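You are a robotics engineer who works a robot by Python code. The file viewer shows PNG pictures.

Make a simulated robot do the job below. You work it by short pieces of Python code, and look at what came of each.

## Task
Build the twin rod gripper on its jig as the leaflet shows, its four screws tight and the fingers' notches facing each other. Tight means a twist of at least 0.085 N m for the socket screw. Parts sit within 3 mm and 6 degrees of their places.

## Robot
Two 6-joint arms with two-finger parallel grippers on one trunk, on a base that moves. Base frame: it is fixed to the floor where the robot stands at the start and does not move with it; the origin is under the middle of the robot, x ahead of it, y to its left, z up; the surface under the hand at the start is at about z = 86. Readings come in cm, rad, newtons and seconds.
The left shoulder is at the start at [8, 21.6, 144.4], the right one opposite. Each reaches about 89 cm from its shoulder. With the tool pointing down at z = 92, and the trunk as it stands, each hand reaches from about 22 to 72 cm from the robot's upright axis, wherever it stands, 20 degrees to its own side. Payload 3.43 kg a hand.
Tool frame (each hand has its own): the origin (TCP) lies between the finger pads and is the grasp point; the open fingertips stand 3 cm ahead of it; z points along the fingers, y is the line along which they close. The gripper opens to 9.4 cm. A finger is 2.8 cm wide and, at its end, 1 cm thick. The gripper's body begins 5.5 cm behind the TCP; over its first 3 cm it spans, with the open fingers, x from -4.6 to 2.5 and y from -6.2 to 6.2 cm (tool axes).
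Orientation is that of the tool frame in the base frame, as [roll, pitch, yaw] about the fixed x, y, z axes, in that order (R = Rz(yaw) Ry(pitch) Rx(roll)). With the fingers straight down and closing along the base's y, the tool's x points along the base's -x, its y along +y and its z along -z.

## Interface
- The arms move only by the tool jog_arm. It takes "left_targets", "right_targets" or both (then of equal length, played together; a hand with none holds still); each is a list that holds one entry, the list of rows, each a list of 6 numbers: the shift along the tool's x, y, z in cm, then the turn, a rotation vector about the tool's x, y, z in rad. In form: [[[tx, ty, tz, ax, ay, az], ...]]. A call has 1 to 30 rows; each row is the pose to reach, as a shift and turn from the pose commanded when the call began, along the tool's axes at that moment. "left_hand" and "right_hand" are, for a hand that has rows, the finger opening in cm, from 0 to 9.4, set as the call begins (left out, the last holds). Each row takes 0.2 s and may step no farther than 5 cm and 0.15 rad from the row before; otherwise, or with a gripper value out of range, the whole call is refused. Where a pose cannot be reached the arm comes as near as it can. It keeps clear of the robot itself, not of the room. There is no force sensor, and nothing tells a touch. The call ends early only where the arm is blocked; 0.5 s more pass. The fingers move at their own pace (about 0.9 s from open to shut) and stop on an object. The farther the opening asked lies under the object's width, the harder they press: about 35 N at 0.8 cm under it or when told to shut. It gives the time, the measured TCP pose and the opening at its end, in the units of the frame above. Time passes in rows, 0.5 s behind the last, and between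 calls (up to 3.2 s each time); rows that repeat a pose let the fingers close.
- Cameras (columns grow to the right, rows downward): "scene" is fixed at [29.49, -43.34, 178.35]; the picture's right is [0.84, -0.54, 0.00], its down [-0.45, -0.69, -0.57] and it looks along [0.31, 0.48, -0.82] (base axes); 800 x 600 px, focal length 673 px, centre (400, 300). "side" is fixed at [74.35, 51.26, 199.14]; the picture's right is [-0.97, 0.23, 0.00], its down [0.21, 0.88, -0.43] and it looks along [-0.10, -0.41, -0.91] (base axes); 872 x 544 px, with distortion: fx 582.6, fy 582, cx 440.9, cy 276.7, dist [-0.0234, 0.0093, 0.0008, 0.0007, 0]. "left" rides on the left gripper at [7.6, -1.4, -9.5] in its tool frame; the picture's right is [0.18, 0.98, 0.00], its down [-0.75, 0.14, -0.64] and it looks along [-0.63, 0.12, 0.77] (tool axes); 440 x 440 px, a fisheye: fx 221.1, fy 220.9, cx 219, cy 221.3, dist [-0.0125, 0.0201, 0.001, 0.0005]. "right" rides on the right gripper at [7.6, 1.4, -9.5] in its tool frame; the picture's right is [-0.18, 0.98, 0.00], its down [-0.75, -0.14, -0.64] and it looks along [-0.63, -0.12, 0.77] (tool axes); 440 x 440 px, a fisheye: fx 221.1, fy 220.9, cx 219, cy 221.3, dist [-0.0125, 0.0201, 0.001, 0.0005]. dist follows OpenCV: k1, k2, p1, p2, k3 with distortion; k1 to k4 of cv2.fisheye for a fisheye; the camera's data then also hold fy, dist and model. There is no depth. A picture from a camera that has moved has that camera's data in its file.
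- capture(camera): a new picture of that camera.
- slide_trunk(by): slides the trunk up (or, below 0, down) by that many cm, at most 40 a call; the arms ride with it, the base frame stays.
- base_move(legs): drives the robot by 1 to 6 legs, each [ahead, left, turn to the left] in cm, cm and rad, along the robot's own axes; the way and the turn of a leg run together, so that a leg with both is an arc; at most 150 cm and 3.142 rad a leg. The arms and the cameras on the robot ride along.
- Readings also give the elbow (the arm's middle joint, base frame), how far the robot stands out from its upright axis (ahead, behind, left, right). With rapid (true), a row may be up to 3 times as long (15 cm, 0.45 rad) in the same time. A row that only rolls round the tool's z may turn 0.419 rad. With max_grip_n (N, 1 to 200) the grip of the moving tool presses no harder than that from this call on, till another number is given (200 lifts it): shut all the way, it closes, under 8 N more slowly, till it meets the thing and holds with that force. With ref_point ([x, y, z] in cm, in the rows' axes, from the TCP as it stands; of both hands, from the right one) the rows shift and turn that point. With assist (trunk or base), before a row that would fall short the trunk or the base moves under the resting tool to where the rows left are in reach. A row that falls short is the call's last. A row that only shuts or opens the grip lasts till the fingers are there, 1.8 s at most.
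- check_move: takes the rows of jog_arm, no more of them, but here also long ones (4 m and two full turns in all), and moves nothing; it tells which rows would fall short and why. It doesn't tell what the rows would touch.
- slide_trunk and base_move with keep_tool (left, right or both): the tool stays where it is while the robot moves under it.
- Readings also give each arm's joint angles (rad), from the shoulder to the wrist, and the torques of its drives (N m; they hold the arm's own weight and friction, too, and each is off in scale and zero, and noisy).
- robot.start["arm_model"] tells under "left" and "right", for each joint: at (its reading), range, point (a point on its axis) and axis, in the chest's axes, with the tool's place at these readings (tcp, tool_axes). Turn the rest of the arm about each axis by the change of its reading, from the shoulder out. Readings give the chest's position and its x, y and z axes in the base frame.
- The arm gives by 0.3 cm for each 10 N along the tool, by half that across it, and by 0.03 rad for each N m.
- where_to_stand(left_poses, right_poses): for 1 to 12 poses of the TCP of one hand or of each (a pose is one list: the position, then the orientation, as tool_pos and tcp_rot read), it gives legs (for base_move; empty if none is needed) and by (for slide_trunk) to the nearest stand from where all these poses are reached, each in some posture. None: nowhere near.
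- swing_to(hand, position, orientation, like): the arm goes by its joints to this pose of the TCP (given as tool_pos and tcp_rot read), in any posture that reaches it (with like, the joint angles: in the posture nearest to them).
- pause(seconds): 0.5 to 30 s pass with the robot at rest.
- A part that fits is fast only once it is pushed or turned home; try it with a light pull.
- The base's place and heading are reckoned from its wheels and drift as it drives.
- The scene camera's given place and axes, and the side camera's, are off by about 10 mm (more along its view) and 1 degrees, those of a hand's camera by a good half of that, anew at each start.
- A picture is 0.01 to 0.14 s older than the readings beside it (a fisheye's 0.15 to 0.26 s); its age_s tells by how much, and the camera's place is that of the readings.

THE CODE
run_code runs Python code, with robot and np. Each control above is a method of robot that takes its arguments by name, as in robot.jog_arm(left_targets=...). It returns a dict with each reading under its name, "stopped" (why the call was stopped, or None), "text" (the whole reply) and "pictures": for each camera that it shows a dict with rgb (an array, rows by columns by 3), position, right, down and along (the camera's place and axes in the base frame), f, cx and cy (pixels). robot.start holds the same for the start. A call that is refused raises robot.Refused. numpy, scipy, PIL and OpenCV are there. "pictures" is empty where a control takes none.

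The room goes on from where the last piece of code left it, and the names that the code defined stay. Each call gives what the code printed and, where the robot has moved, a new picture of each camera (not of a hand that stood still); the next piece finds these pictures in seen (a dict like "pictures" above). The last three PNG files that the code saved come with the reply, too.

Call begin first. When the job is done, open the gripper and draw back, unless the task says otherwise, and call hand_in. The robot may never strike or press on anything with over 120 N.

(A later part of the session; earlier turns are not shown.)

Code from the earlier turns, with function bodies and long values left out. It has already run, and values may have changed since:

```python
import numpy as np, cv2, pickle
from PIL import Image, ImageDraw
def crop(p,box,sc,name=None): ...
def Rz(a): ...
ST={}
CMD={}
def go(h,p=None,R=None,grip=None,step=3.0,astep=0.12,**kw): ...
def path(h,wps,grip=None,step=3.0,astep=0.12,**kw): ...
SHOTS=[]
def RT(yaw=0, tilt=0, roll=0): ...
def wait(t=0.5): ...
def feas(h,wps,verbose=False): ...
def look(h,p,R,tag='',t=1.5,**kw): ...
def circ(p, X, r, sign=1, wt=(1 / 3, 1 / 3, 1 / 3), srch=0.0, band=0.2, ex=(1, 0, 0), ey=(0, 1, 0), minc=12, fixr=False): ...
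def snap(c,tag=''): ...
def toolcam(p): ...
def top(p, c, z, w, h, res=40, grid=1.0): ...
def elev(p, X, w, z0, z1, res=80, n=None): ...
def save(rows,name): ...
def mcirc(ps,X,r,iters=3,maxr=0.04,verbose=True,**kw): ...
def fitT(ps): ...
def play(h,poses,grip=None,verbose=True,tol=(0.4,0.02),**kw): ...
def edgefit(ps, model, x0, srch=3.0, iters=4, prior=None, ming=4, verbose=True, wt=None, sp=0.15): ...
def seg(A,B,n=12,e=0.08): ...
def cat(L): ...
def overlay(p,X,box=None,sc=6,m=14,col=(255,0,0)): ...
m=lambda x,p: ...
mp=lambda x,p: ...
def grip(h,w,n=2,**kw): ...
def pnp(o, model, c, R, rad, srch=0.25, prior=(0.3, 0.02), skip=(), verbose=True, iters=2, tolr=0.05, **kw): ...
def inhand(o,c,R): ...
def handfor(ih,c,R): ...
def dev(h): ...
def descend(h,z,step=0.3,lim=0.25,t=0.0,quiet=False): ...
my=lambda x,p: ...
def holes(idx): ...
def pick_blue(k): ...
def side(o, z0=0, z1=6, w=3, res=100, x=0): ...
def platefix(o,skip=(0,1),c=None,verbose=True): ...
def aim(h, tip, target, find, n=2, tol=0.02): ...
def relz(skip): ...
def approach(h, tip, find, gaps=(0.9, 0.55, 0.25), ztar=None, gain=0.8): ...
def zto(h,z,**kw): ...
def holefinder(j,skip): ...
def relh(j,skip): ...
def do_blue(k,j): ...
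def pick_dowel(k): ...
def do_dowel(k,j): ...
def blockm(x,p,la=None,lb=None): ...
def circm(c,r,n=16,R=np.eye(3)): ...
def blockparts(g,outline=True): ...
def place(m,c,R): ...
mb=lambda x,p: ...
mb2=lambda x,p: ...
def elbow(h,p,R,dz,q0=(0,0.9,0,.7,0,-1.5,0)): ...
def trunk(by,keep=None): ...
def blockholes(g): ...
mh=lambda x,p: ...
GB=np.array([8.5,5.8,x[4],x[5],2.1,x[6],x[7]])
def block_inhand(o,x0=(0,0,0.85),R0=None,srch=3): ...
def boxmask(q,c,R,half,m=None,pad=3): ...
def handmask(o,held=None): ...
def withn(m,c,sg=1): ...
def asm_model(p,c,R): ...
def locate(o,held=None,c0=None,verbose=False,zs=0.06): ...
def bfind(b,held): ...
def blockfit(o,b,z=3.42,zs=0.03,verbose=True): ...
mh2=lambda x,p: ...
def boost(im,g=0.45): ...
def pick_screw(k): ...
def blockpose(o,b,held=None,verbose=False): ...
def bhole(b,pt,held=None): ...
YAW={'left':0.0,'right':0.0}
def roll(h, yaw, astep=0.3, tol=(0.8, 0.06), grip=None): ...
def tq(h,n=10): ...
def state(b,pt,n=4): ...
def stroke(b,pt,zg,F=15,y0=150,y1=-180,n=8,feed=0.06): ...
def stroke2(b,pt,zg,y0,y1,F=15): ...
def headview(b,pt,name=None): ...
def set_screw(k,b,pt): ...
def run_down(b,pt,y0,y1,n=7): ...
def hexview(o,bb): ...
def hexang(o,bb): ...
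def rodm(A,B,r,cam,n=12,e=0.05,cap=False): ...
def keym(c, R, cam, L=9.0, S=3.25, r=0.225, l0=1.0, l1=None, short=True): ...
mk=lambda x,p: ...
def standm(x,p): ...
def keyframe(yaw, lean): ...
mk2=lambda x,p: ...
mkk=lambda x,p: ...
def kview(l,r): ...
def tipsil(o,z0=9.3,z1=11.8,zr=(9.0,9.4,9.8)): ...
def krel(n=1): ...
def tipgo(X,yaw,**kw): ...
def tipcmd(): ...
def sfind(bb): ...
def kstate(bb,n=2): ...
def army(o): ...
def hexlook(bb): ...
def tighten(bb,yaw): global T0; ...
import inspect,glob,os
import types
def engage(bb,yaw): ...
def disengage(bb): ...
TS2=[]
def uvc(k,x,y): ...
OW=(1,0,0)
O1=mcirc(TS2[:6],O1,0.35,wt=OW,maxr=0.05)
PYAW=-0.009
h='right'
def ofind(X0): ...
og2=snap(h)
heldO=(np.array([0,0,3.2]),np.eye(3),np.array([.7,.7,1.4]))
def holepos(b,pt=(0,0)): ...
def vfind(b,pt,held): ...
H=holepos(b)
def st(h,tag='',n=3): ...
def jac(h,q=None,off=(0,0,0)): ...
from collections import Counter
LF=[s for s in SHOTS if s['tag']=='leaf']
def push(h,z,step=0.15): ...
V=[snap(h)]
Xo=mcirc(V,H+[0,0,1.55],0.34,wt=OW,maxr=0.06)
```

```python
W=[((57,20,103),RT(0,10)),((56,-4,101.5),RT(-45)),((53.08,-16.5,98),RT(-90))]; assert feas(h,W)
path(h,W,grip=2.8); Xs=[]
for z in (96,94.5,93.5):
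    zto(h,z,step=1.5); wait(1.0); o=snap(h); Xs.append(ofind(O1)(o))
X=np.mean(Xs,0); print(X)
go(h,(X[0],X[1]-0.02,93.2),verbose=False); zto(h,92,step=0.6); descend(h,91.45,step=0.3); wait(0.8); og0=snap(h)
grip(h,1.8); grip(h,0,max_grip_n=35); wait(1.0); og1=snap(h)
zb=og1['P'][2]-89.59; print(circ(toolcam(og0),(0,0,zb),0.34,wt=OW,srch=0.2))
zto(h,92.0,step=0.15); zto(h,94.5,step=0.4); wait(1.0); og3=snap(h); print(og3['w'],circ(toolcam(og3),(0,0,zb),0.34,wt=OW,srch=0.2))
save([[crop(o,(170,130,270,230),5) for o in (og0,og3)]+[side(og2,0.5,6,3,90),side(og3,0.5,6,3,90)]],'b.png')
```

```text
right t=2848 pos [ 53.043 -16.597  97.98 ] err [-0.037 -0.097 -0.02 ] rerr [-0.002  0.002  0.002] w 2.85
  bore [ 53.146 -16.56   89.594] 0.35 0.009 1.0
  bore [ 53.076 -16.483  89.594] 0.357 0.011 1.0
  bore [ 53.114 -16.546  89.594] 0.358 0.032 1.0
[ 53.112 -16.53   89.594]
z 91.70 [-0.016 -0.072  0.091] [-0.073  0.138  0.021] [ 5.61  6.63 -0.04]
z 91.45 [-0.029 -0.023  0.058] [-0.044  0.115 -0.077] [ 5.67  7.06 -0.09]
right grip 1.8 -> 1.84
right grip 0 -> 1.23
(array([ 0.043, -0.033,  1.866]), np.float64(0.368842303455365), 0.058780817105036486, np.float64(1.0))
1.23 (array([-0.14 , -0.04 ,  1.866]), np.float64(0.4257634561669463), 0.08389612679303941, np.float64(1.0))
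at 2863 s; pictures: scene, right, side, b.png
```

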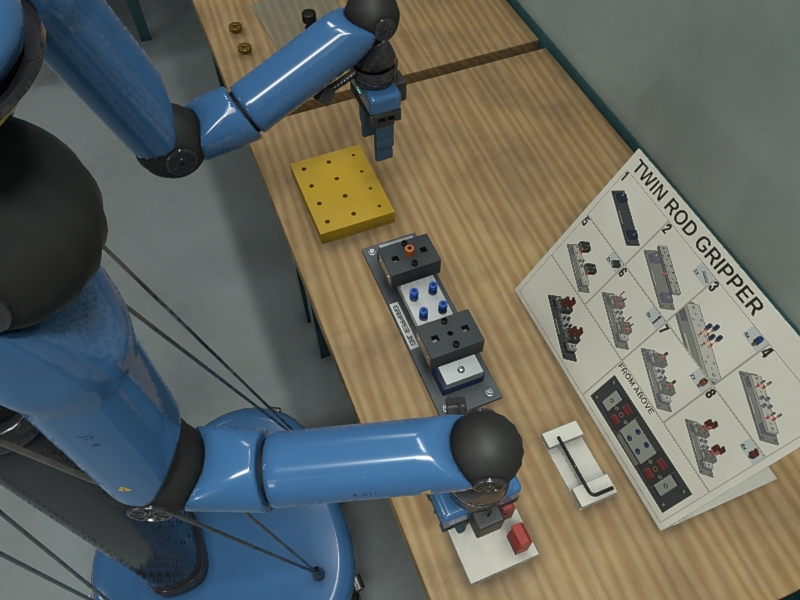

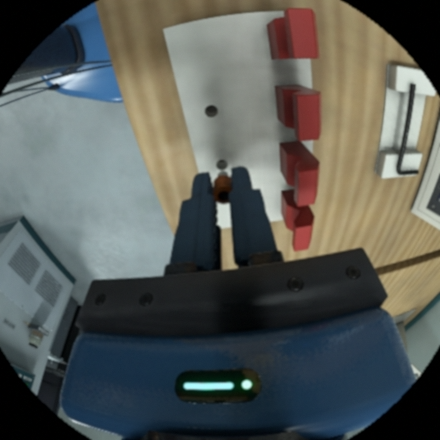

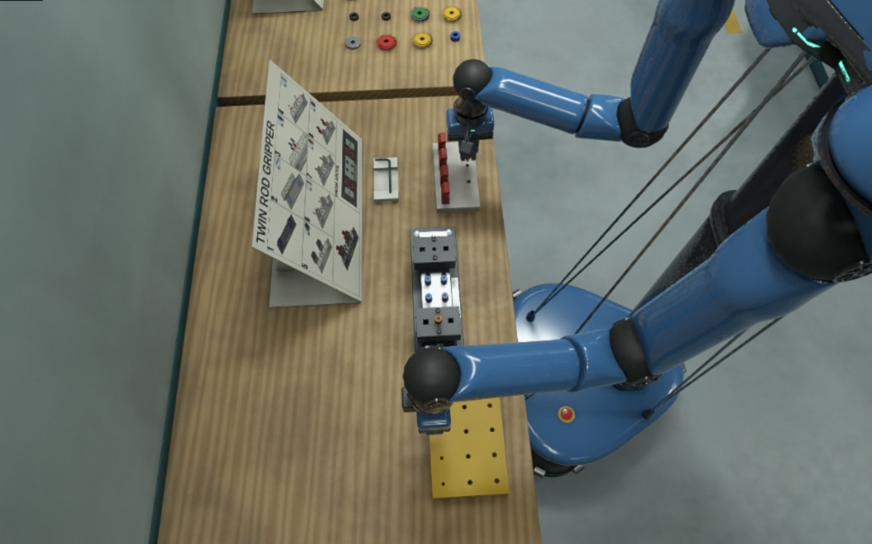

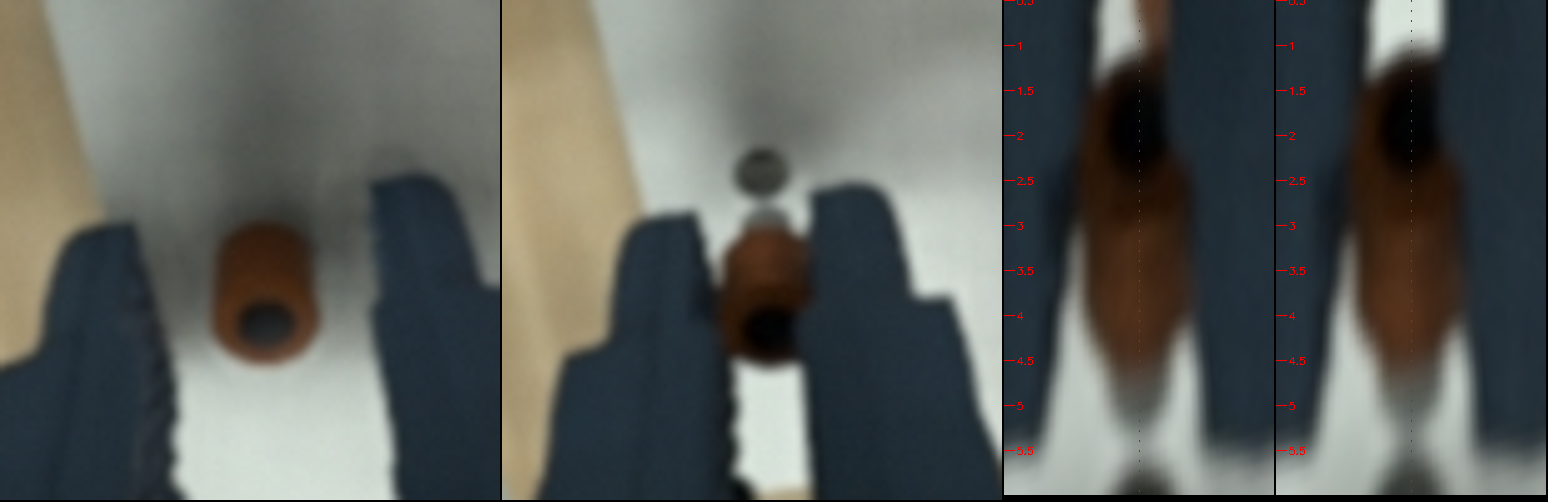

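```python
b=-7.8; H=holepos(b); R=RT(-90); tipO=np.array([0.02,-0.02,4.57])
zto(h,101,step=2)
W=[((*(H-R@tipO)[:2],101),R)]; assert feas(h,W); path(h,W)
o,e=approach(h,tipO,vfind(b,(0,0),heldO),gaps=(1.6,0.9,0.55,0.3),ztar=H[2])
save([[boost(overlay(o,place(blockholes(GB),*ST['bp'])[0],(150,110,300,240),5),0.6)]],'b.png')
Tfree=tq(h,8)
ok=descend(h,97.55,step=0.2,lim=0.22,t=0.5); print(ok)
```

```text
right t=2867 pos [ 61.962   7.738 101.05 ] err [-0.018 -0.072  0.05 ] rerr [ 0.001  0.001 -0.   ] w 1.23
  body [62.005  7.819 94.034] n 29 mad 0.13
 aim [ 0.067  0.018 -1.688]
  body [61.971  7.832 94.025] n 21 mad 0.14
 aim [-0.03  -0.013 -0.993]
  body [61.971  7.829 94.029] n 18 mad 0.14
 aim [-0.048  0.007 -0.623]
  body [61.993  7.795 94.041] n 17 mad 0.10
 aim [ 0.019 -0.037 -0.354]
z 98.71 [ 0.016  0.046 -0.053] [-0.023  0.144 -0.018] [11.19  5.98 -0.18]
z 98.51 [-0.072 -0.06  -0.007] [ 0.031  0.136 -0.042] [11.12  6.56 -0.03]
z 98.31 [ 0.022 -0.034  0.068] [0.149 0.217 0.065] [ 9.81  5.92 -0.31]
z 98.11 [-0.128 -0.02   0.044] [0.146 0.281 0.078] [ 9.95  5.87 -0.33]
z 97.91 [-0.058 -0.061  0.045] [0.188 0.258 0.128] [ 9.3   6.08 -0.54]
z 97.71 [-0.053 -0.124  0.057] [-0.07   0.242  0.063] [ 8.91  5.7  -0.54]
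z 97.55 [-0.03  -0.092  0.059] [0.022 0.149 0.035] [ 9.56  5.96 -0.49]
True
at 2886 s; pictures: scene, right, side, b.png
```

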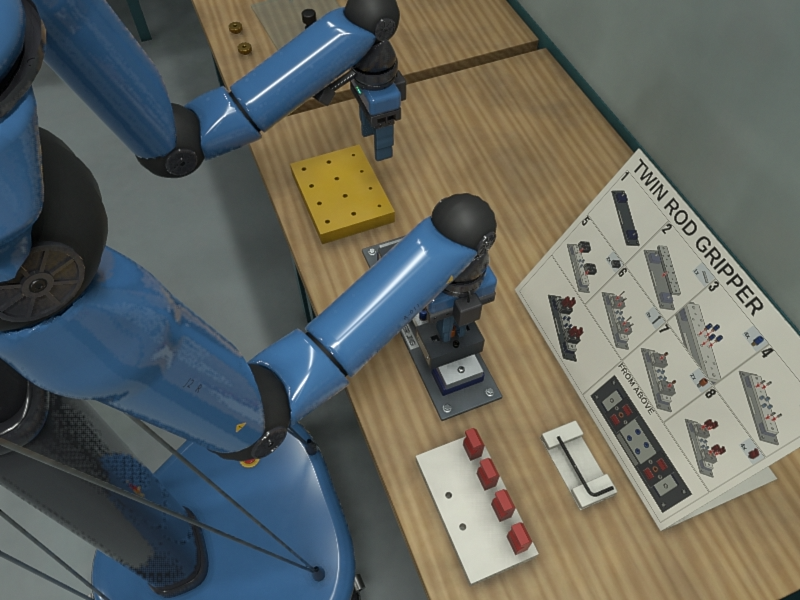

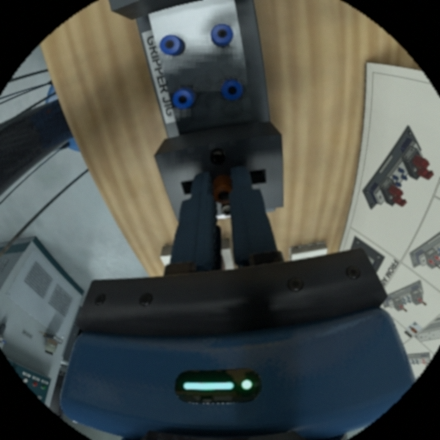

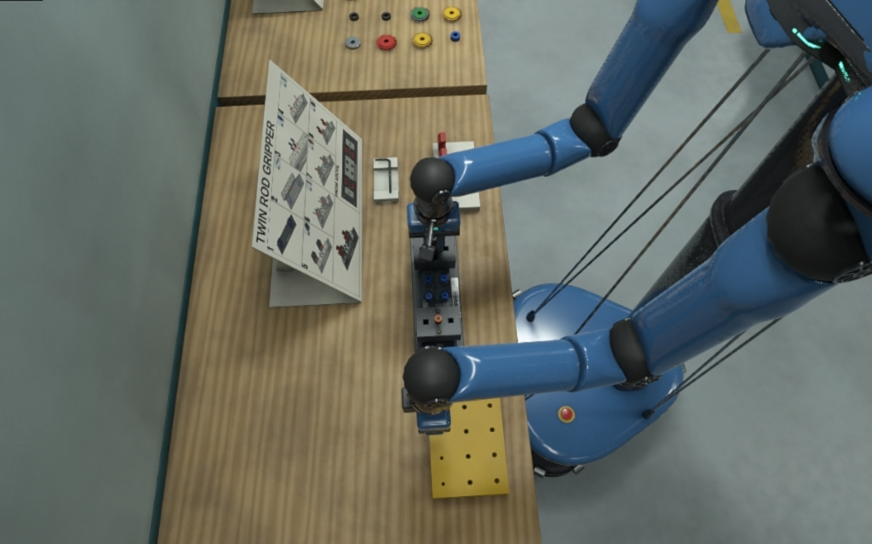

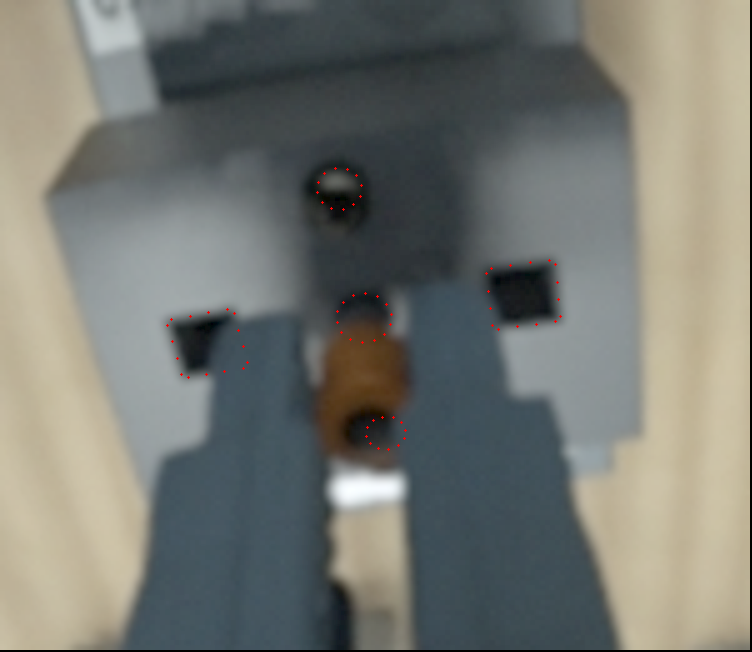

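```python
def force(h,T,Tfree,off=(0,0,4)):
    J=jac(h,off=off); rad=np.array([J[1,0],-J[0,0],0]); rad/=np.linalg.norm(rad)
    A=np.array([[J[:3,i]@rad,J[2,i]] for i in (1,2,4)])
    return np.linalg.lstsq(-A,(T-Tfree)[[1,3,5]],rcond=None)[0]
for z in (97.3,96.9,96.5,97.0,97.4,97.55,97.65,97.75):
    push(h,z); d,T=st(h,'',6); print('     at %.3f'%(z+d[2]),'F radial,up',force(h,T,Tfree))
```

```text
z 97.30 dev [-0.089 -0.071  0.132] tq [ 7.822  4.87  -0.388] w 1.23
     at 97.432 F radial,up [-1.42  4.92]
 z 96.90 dev [-0.089 -0.068  0.532] tq [5.568 2.293 0.022] w 1.23
     at 97.432 F radial,up [ 0.845 14.087]
 z 96.50 dev [-0.048 -0.059  0.925] tq [3.495 0.708 0.228] w 1.23
     at 97.425 F radial,up [ 1.289 19.677]
 z 97.00 dev [-0.04  -0.064  0.424] tq [ 6.605  3.5   -0.18 ] w 1.23
     at 97.424 F radial,up [-0.276  9.768]
 z 97.40 dev [-0.037 -0.067  0.002] tq [ 8.542  5.272 -0.478] w 1.23
     at 97.402 F radial,up [-1.379  3.369]
 z 97.55 dev [-0.015 -0.031 -0.134] tq [ 9.785  6.383 -0.675] w 1.23
     at 97.416 F radial,up [-2.056 -0.676]
 z 97.65 dev [-0.016 -0.03  -0.234] tq [10.045  6.452 -0.69 ] w 1.23
     at 97.416 F radial,up [-1.878 -0.956]
 z 97.75 dev [-0.011 -0.03  -0.332] tq [10.613  7.007 -0.657] w 1.23
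     at 97.418 F radial,up [-1.944 -2.588]
at 2920 s; pictures: scene, side
```

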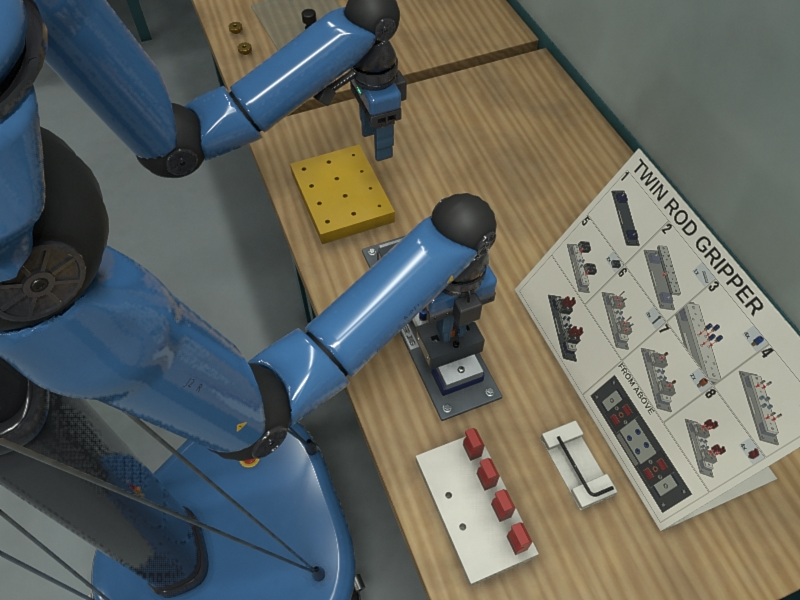

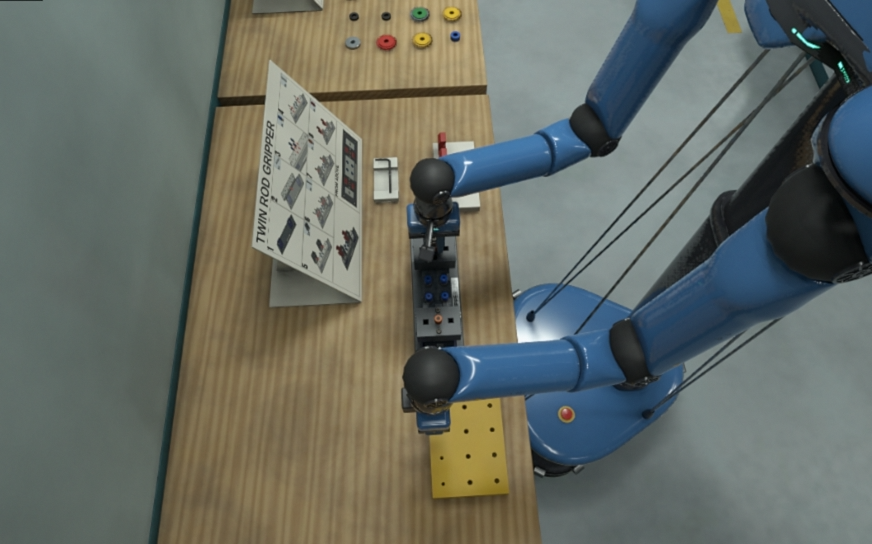

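```python
push(h,96.7); wait(0.8); push(h,97.35); wait(0.5)
grip(h,2.0); zto(h,101,step=1.0); wait(1.0)
ST['filled'][-7.8].append((np.array([0.,0.]),0.6))
V2=[snap(h)]
for p,R in [((62,3,102),RT(-90)),((68,7.8,102),RT(0)),((58,7.8,100),RT(0,20))]:
    o=look(h,p,R,'or',**({'grip':7} if len(V2)==1 else {}))
    if o: V2.append(o)
Xo2=mcirc(V2,H+[0,0,1.5],0.34,wt=OW,maxr=0.06)
print([np.round(blockpose(o,-7.8)[0],2) for o in V2])
im=boost(elev(V2[-1],Xo2,4,92.8,96.6,120),0.6)
RS=[]
go(h,(60,-2,101.5),RT(0),verbose=False)
for p,R in [((66,-9,99),RT(0)),((66,-18,99),RT(0)),((62,-23,98),RT(0)),((62,-13,98),RT(0)),((60,-3,96.5),RT(-90,25))]:
    if len(RS)==4: go(h,(60,-5,101.5),RT(-80,0),verbose=False)
    o=look(h,p,R,'red') if len(RS)<4 else look(h,(59.5,-5.5,98),RT(-90,25),'red')
    if o: RS.append(o)
fitT(V2+RS)
save([[im,boost(crop(RS[-1],(150,80,300,260),4),0.6)],[top(o,(59.3,-14.3),93,19,4,50) for o in RS[:2]]],'b.png')
```

```text
right grip 2.0 -> 2.05
[61.95   7.808 95.52 ] r 0.349 px [0.41, 1.17, 1.14, 0.47]
[array([61.98,  7.88, 94.1 ]), array([61.88,  7.8 , 94.09]), array([61.98,  7.86, 94.11]), array([61.82,  7.81, 94.05])]
anchor: turn [-0.095  0.093 -0.012] shift [ 0.005 -0.01   0.034] scatter [0.057 0.08  0.052 0.139 0.141 0.205]
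at 2957 s; pictures: scene, right, side, b.png
```

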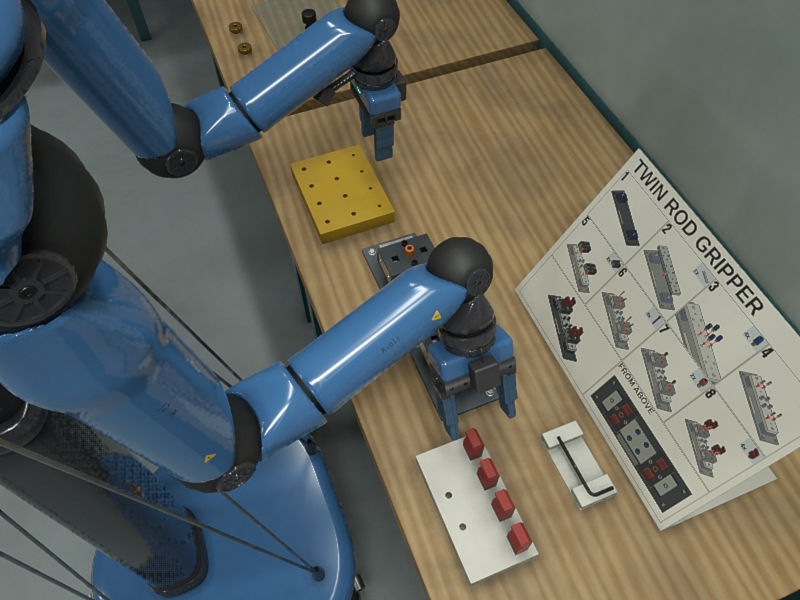

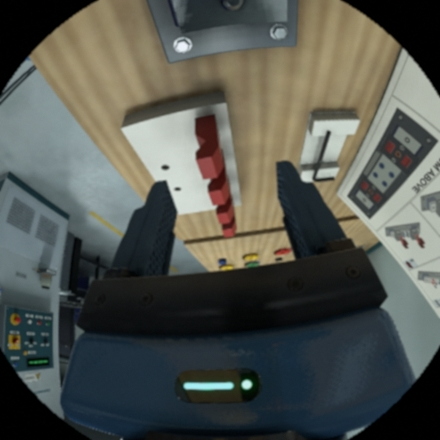

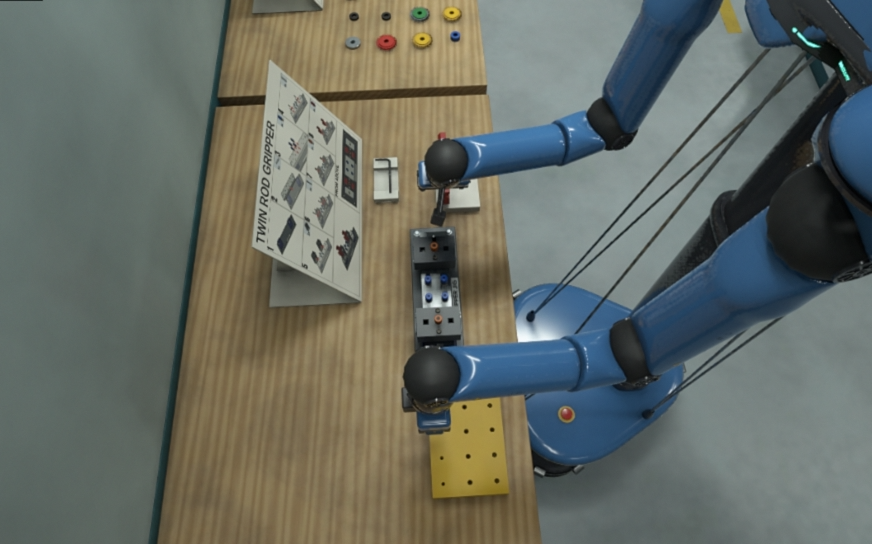

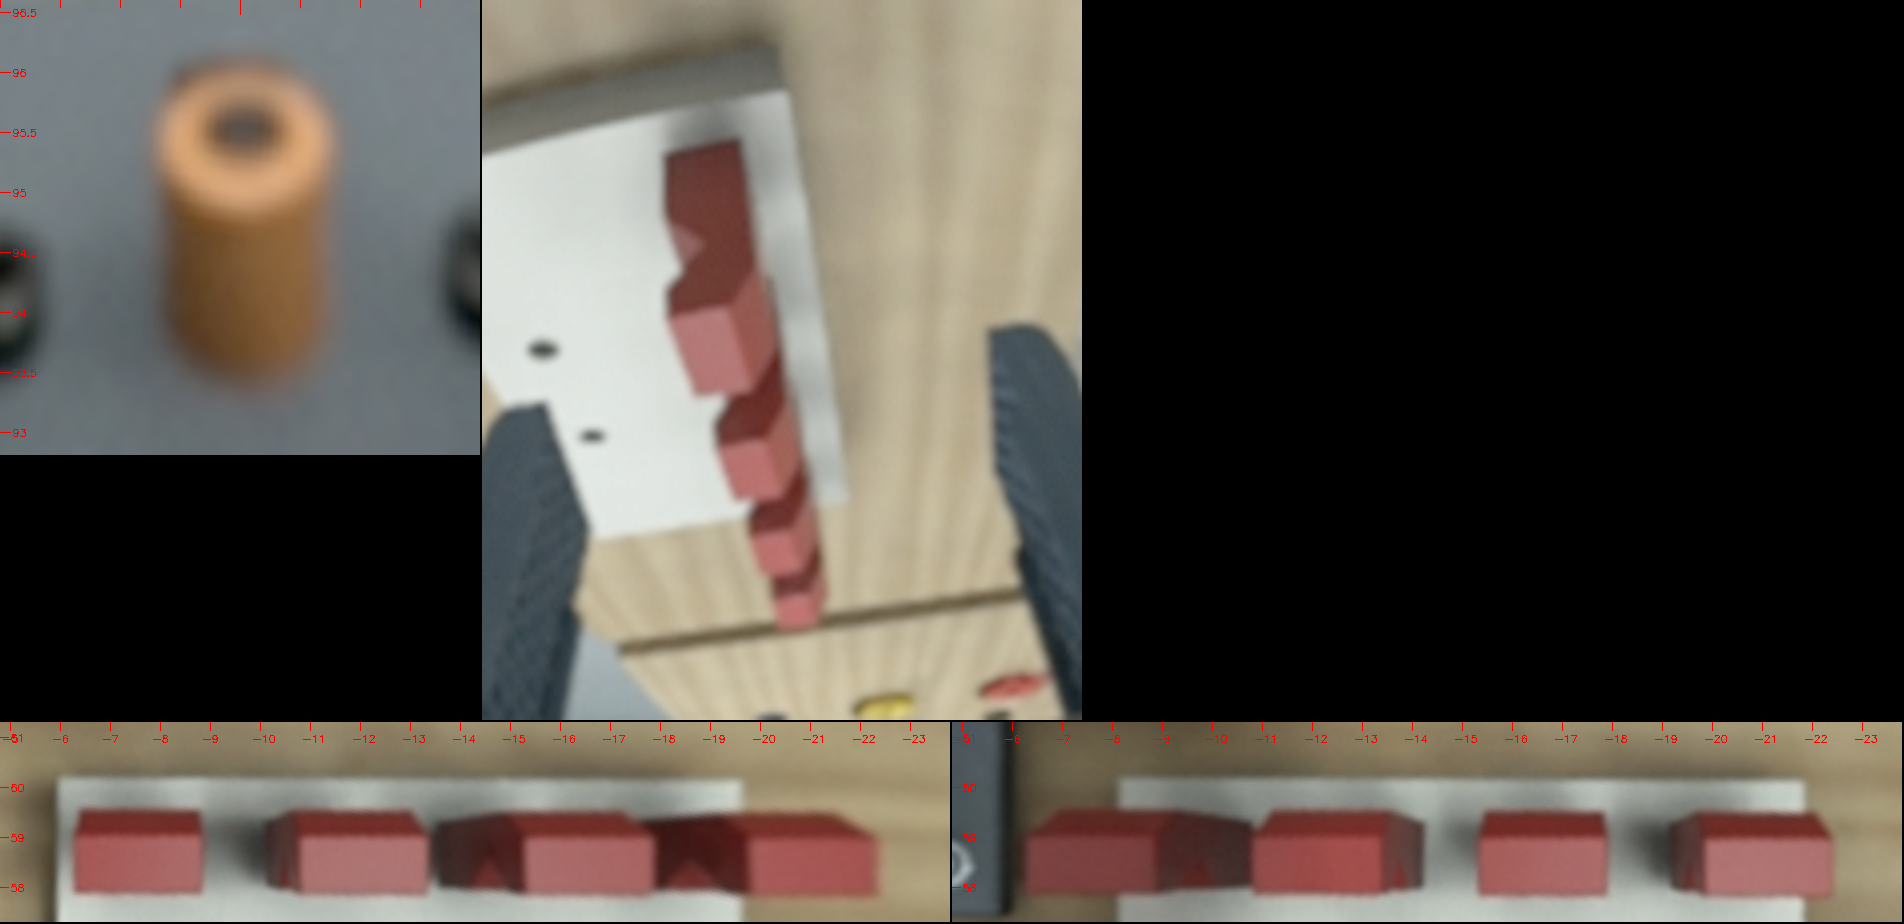

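```python
save([[boost(elev(o,(58.7,-6.3,90),4,87,94,110,n=(0,-1,0)),0.6) for o in (RS[-1],TS2[6])]+[boost(elev(TS2[7],(58.7,-22.3,90),4,87,94,110,n=(0,1,0)),0.6)]],'a.png')
```

```text
at 2957 s; pictures: a.png
```

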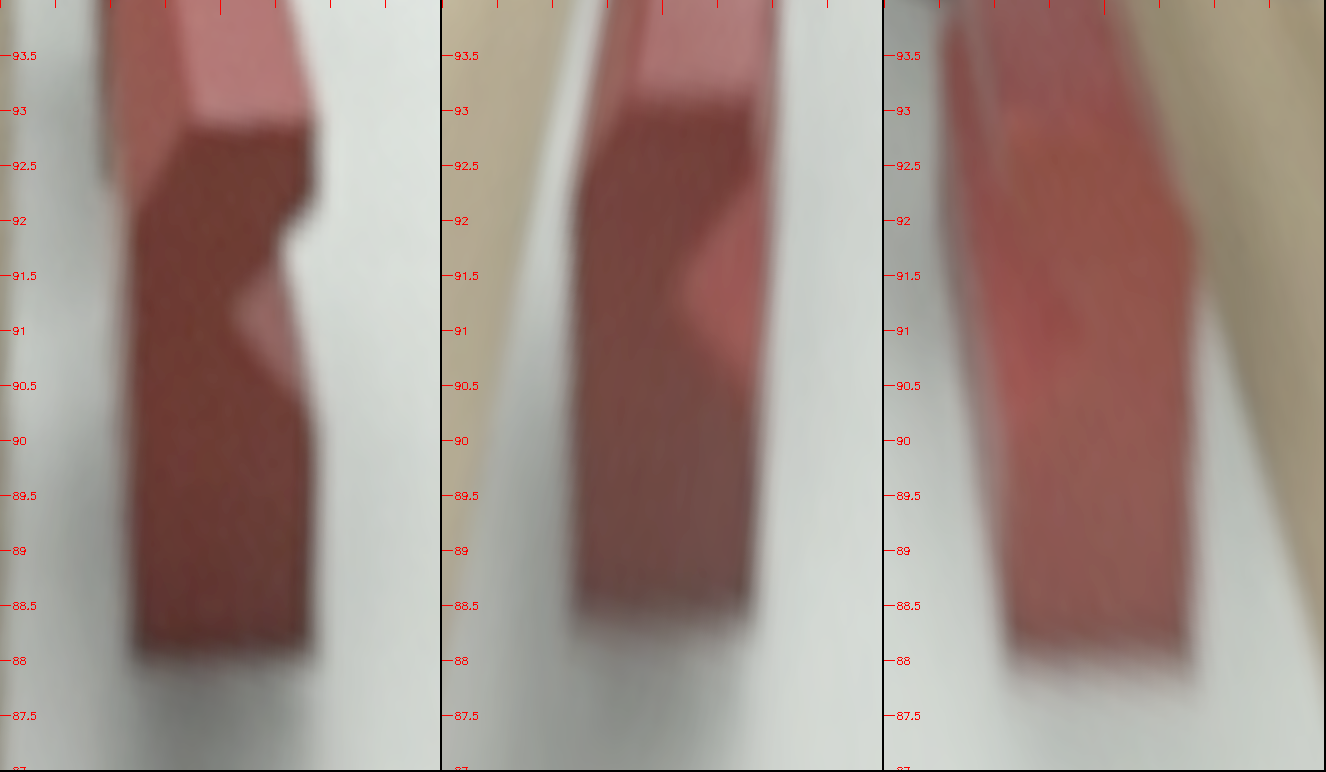

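```python
def redprof(g):
    T,Wd,Hh,cx,cz=g
    return [(-T/2,0),(T/2,0),(T/2,Hh-cz),(T/2-cx,Hh),(-T/2,Hh),(-T/2,Hh-0.7),(-T/2+0.75,Hh-1.72),(-T/2,Hh-2.72)]
def redm(g,cam,which='all'):
    # finger frame: origin at the base centre, notch toward -x, z up; only edges the camera can see
    T,Wd,Hh,cx,cz=g; P=redprof(g); L=[]; y=Wd/2
    def e(i,j,s,n=5): L.append(seg((P[i][0],s*y,P[i][1]),(P[j][0],s*y,P[j][1]),n,0.2))
    def c(i,n=8): L.append(seg((P[i][0],-y,P[i][1]),(P[i][0],y,P[i][1]),n,0.12))
    c(4); c(3); e(3,4,1,4); e(3,4,-1,4)
    if cam[0]<-T/2-1: 
        c(0)
        for s in(1,-1): e(7,0,s)
    if cam[0]>-1: c(2)
    for s in (1,-1):
        if s*cam[1]>y+1.5: e(0,1,s,4); e(1,2,s); 
    return cat(L)
GR=np.array([1.65,2.55,4.9,0.55,0.85]); RF=[np.array([58.68,b_,88.02,0]) for b_ in (-7.55,-12.05,-16.55,-21.05)]
VS=TS2[:3]+RS[:4]+[TS2[5],TS2[6],RS[4]]
for o in VS: handmask(o)
def occl(X,cam,boxes):
    vis=np.ones(len(X),bool)
    for oc,hf in boxes:
        d=cam-X; t1=(oc-hf-X)/d; t2=(oc+hf-X)/d; lo=np.minimum(t1,t2).max(1); hi=np.maximum(t1,t2).min(1); vis&=~((hi>np.maximum(lo,0))&(lo<1))
    return vis
VIS={}
for o in VS:
    for k in range(4):
        m=place(redm(GR,o['position']-RF[k][:3]),RF[k][:3],np.eye(3))
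        VIS[o['id'],k]=occl(m[0],o['position'],[(RF[j][:3]+[0,0,2.45],np.array([.95,1.4,2.55])) for j in range(4) if j!=k])
RF0=[r.copy() for r in RF]
def mred(x,p):
    out=[]
    for k in range(4):
        m=place(redm(x[:5],p['position']-RF0[k][:3]),np.r_[x[6+3*k:8+3*k],x[5]],Rz(x[8+3*k])); out.append(tuple(a[VIS[p['id'],k]] for a in m))
    return cat(out)
x=edgefit(VS,mred,np.r_[GR,88.02,np.ravel([[r[0],r[1],0] for r in RF])],wt=None,srch=2.5,ming=2)
GR=x[:5]; RF=[np.r_[x[6+3*k:8+3*k],x[5],x[8+3*k]] for k in range(4)]; print(GR,RF)
save([[overlay(o,mred(x,o)[0],None,4,8)] for o in (VS[0],VS[3],VS[6])],'a.png')
```

```text
fit [  1.764   2.535   4.901   0.59    0.77   88.132  58.724  -7.601  -0.001  58.706 -12.088   0.002  58.693 -16.578   0.002  58.665 -21.053  -0.001] n 1459 mad 0.36 in 0.63
[1.764 2.535 4.901 0.59  0.77 ] [array([58.724, -7.601, 88.132, -0.001]), array([ 58.706, -12.088,  88.132,   0.002]), array([ 58.693, -16.578,  88.132,   0.002]), array([ 58.665, -21.053,  88.132,  -0.001])]
at 2957 s; pictures: a.png
```

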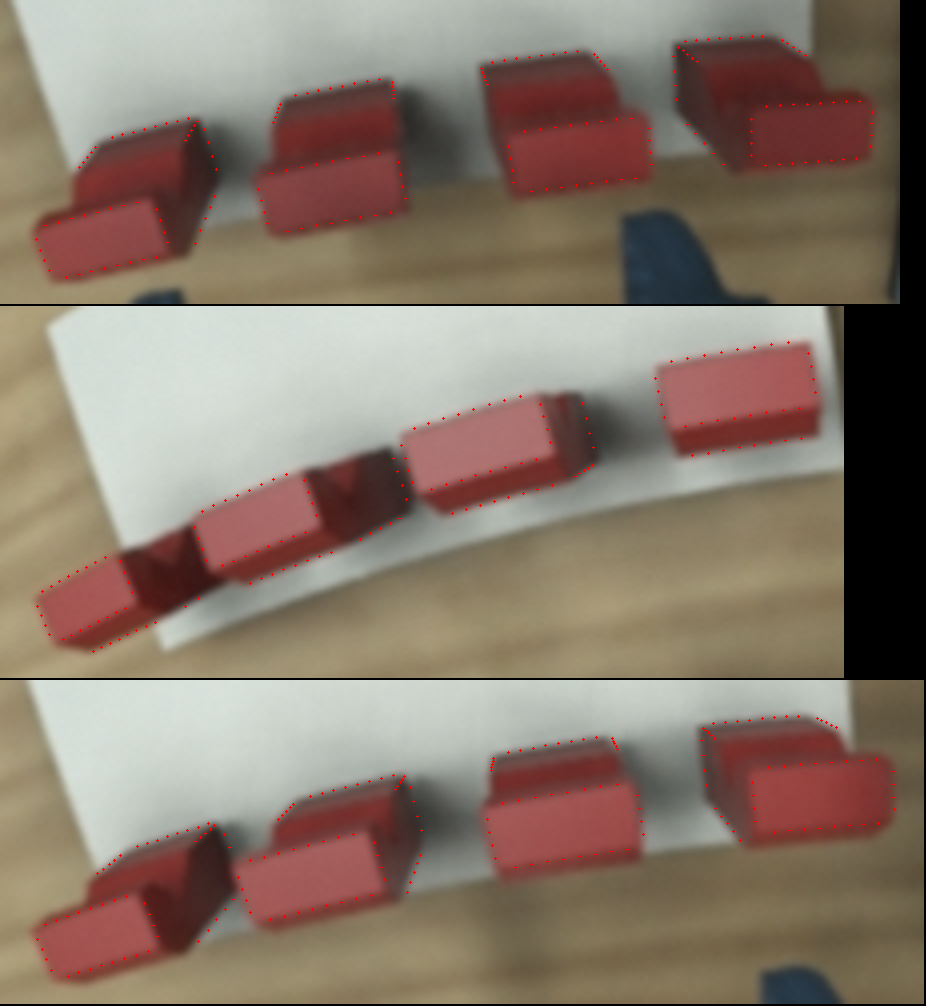

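```python
def redfit(o,c,R=np.eye(3),prior=(.2,.2,.03,.01),verbose=True,mask=True):
    if mask: handmask(o)
    m=redm(GR,R.T@(o['position']-c))
    x=edgefit([o],lambda x,p: place(m,x[:3],Rz(x[3])@R),np.r_[c,0],wt=None,srch=2.5,ming=2,prior=list(prior),verbose=verbose,sp=0.3)
    ST['lastm']=place(m,x[:3],Rz(x[3])@R)[0]
    return x
def red_hover(k):
    c=RF[k][:3]; Xs=[]; ims=[]
    for z in (98,96.8):
        go(h,(c[0],c[1],z),RT(0),verbose=False,step=1.5); wait(1.0); o=snap(h); Xs.append(redfit(o,c)); ims.append(overlay(o,ST['lastm'],(160,110,290,240),4))
    return np.mean(Xs,0),ims
W=[((59.5,-7,101),RT(-70,0)),((58.72,-7.6,100),RT(0))]; assert feas(h,W); path(h,W,grip=3.2); YAW[h]=0
X,ims=red_hover(0); print(X)
save([ims],'b.png')
```

```text
right t=2961 pos [ 58.697  -7.693 100.07 ] err [-0.023 -0.093  0.07 ] rerr [0.004 0.006 0.003] w 3.23
fit [58.754 -7.557 88.154  0.003] n 42 mad 0.131 in 0.86
fit [58.735 -7.532 88.122  0.003] n 40 mad 0.093 in 0.85
[58.744 -7.545 88.138  0.003]
at 2964 s; pictures: scene, right, side, b.png
```

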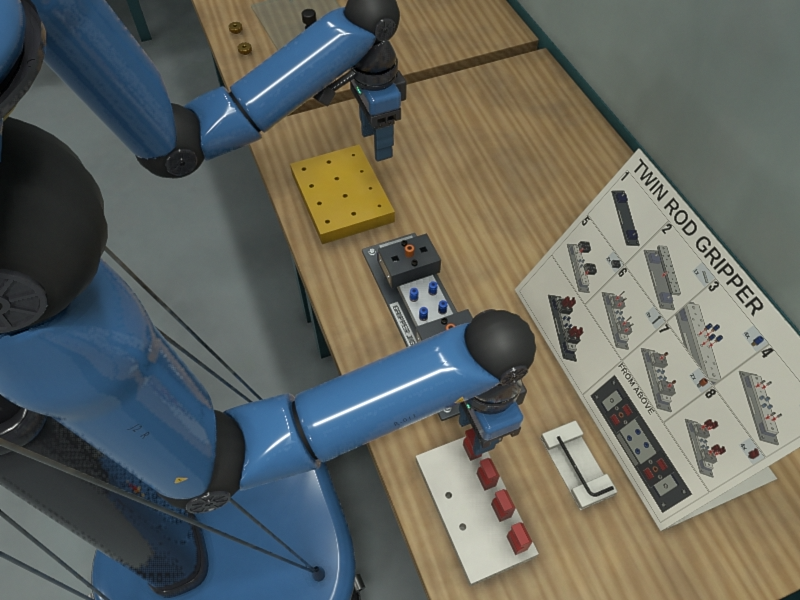

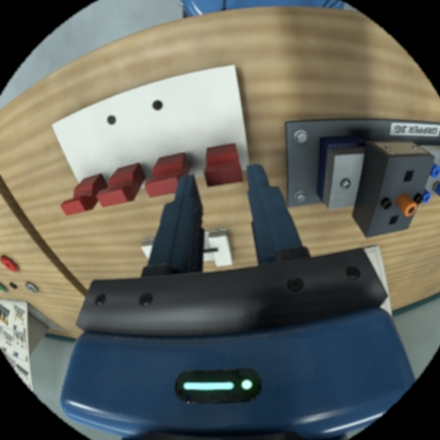

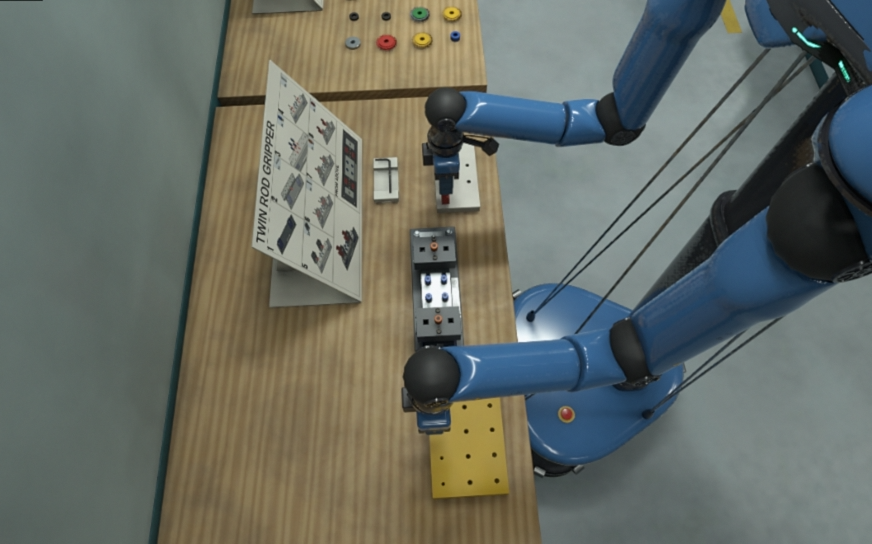

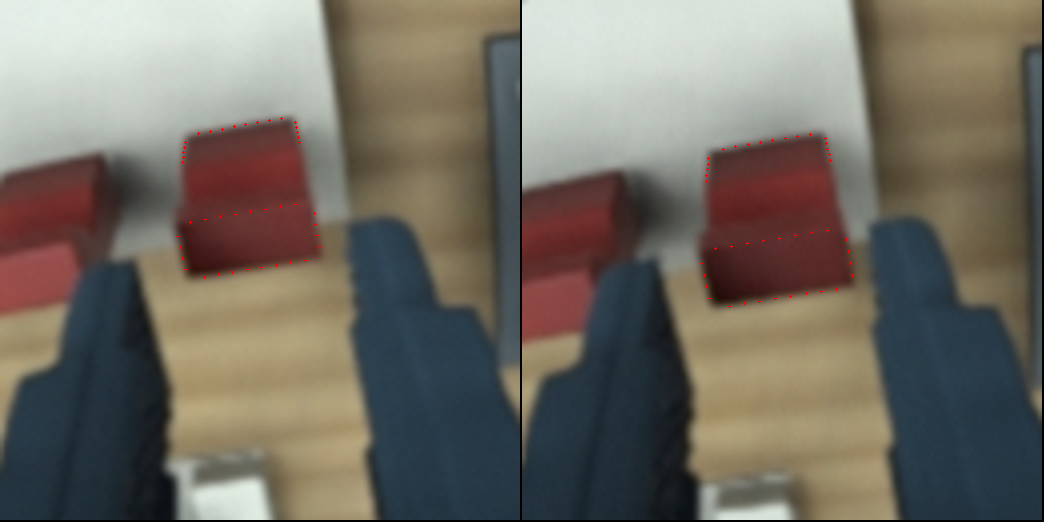

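```python
RTF=np.diag([-1.,1,-1])   # finger frame in the tool frame
def red_inhand(o,c0=(0,0,5.68),prior=(.2,.1,.02,.004),verbose=True):
    q=toolcam(o); q['mask']=handmask(o)['mask']; 
    m=redm(GR,RTF.T@(q['position']-c0))
    x=edgefit([q],lambda x,p: place(m,x[:3],Rz(x[3])@RTF),np.r_[c0,0],wt=None,srch=2.5,ming=2,prior=list(prior),verbose=verbose,sp=0.3)
    return x,overlay(q,place(m,x[:3],Rz(x[3])@RTF)[0],(170,110,280,240),4)
def red_pick(X):
    go(h,(X[0],X[1],96.4),verbose=False); descend(h,93.8,step=0.65,quiet=True); wait(0.8); o0=snap(h)
    zb=o0['P'][2]-88.13
    x0,im0=red_inhand(o0,(0,0,zb))
    grip(h,0,max_grip_n=35); wait(1.0); o1=snap(h); x1,im1=red_inhand(o1,(0,0,zb))
    push(h,94.3,0.1); print(dev(h)); push(h,95.6,0.2); wait(1.0); o2=snap(h); x2,im2=red_inhand(o2,(0,0,zb))
    push(h,98,0.4); wait(1.0); o3=snap(h); x3,im3=red_inhand(o3,(0,0,zb)); print('w',o3['w'])
    return (o0,o1,o2,o3),x3,[im0,im1,im2,im3]
OS,xin,ims=red_pick(X)
save([ims,[top(OS[3],X,88.1,4,4,100),top(OS[2],X,88.1,4,4,100)]],'b.png')
```

```text
fit [0.05  0.016 5.751 0.001] n 34 mad 0.157 in 0.85
right grip 0 -> 2.52
fit [0.102 0.012 5.697 0.   ] n 27 mad 0.148 in 0.85
(array([-0.049, -0.092,  0.03 ]), array([-0.   , -0.004, -0.001]))
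fit [0.089 0.023 5.708 0.   ] n 26 mad 0.253 in 0.77
fit [0.103 0.016 5.695 0.001] n 27 mad 0.176 in 0.85
w 2.52
at 2977 s; pictures: scene, right, side, b.png
```

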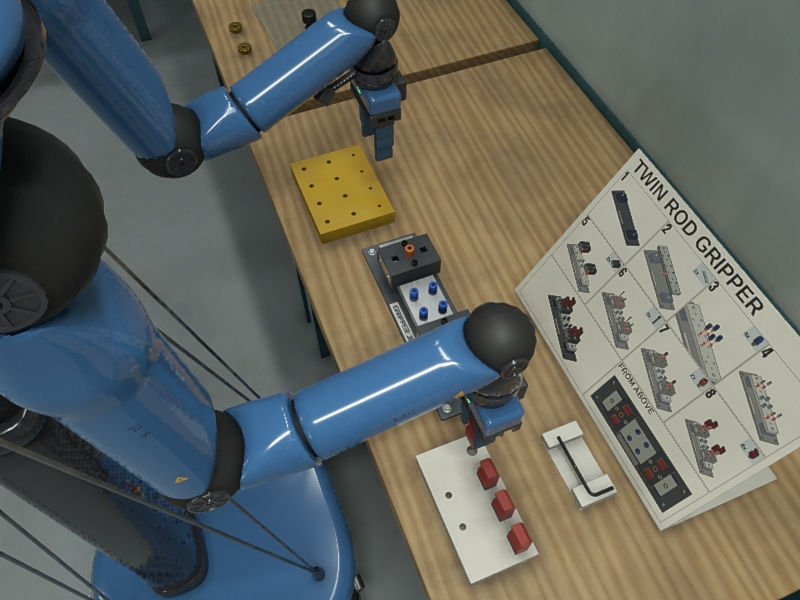

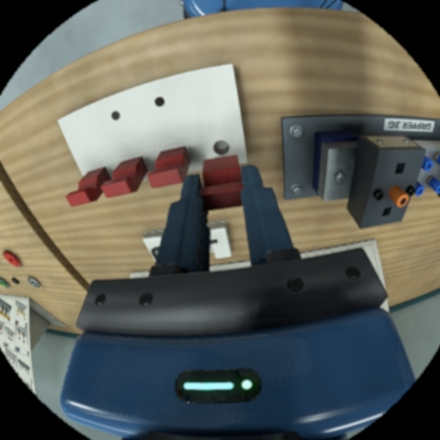

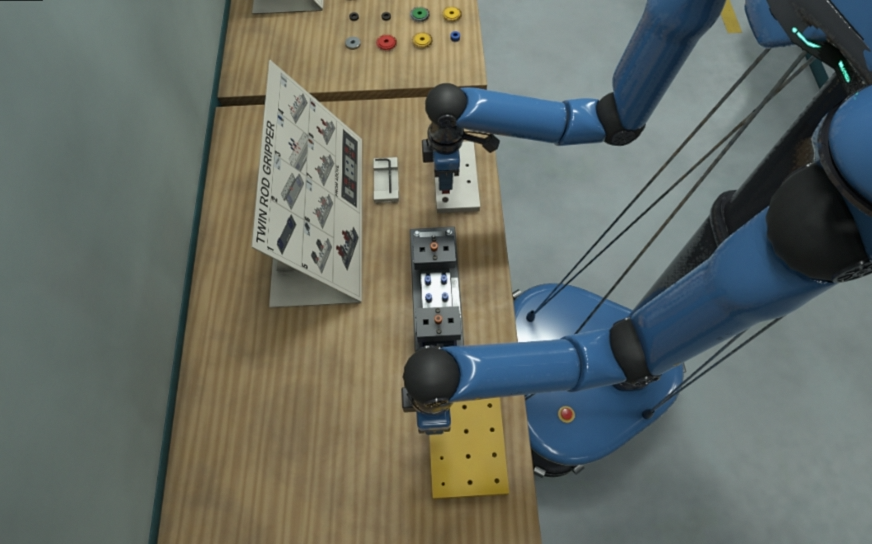

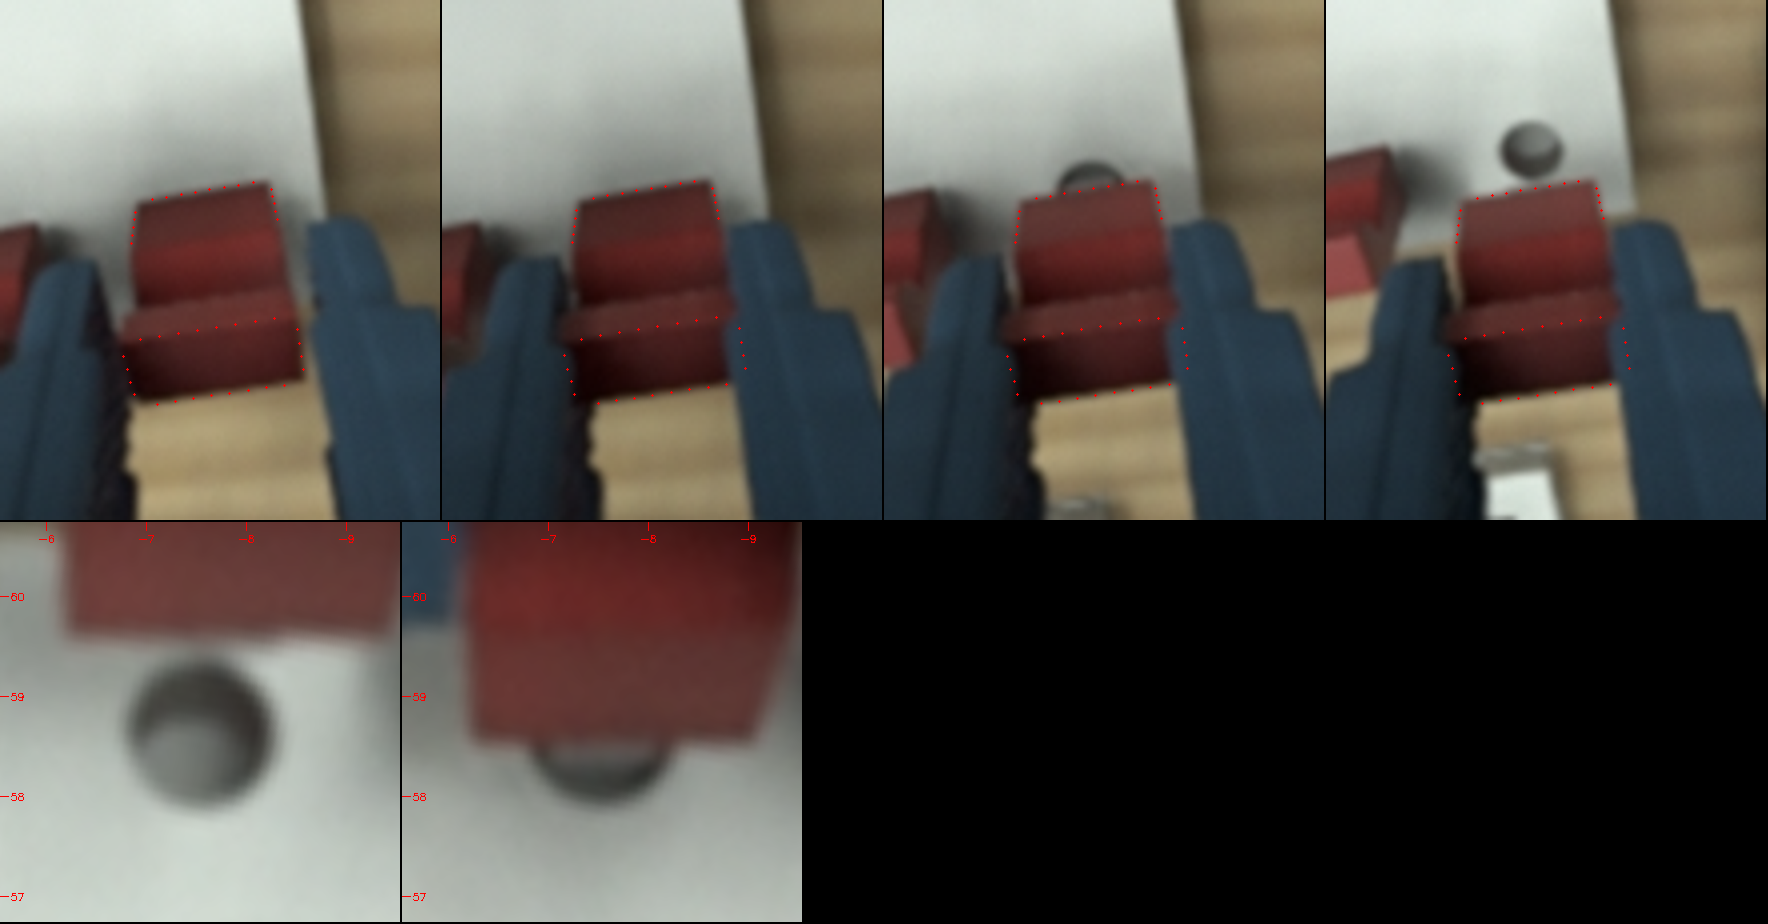

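```python
print(circ(OS[3],(58.65,-7.53,88.13),0.75,srch=0.2), OS[3]['P'])
zto(h,103.5,step=1.5)
S=holepos(7.8,(2.39,0)); print(S)
W=[((S[0]+0.1,S[1],103.5),RT(np.degrees(PYAW)))]; assert feas(h,W); path(h,W)
WL=[((64,42,103),RT(-60,10)),((64.4,36,101.5),RT(-90,42))]
assert feas('left',WL,True); path('left',WL,grip=9.4); wait(1.2); ol=snap('left'); o=snap(h)
save([[crop(ol,(150,110,290,260),5),boost(elev(ol,(S[0],S[1]+1.27,0),5,93,104,70,n=(0,-1,0)),0.7),boost(elev(ol,(S[0],S[1]+0.5,0),5,95,100,150,n=(0,-1,0)),0.7)]],'b.png')
```

```text
(array([58.599, -7.541, 88.13 ]), np.float64(0.7258328787990764), 0.008282275804312516, np.float64(1.0)) [58.747 -7.551 98.026]
[64.445 23.343 94.08 ]
right t=2981 pos [ 64.506  23.409 103.5  ] err [-0.039  0.066  0.   ] rerr [-0.003  0.006 -0.002] w 2.52
feas 0.0 [ 0.314  0.168  0.     1.556  0.735 -1.896 -1.705]
left t=2985 pos [ 64.446  36.027 101.5  ] err [0.046 0.027 0.   ] rerr [ 0.003 -0.003 -0.002] w 9.38
at 2986 s; pictures: scene, right, left, side, b.png
```

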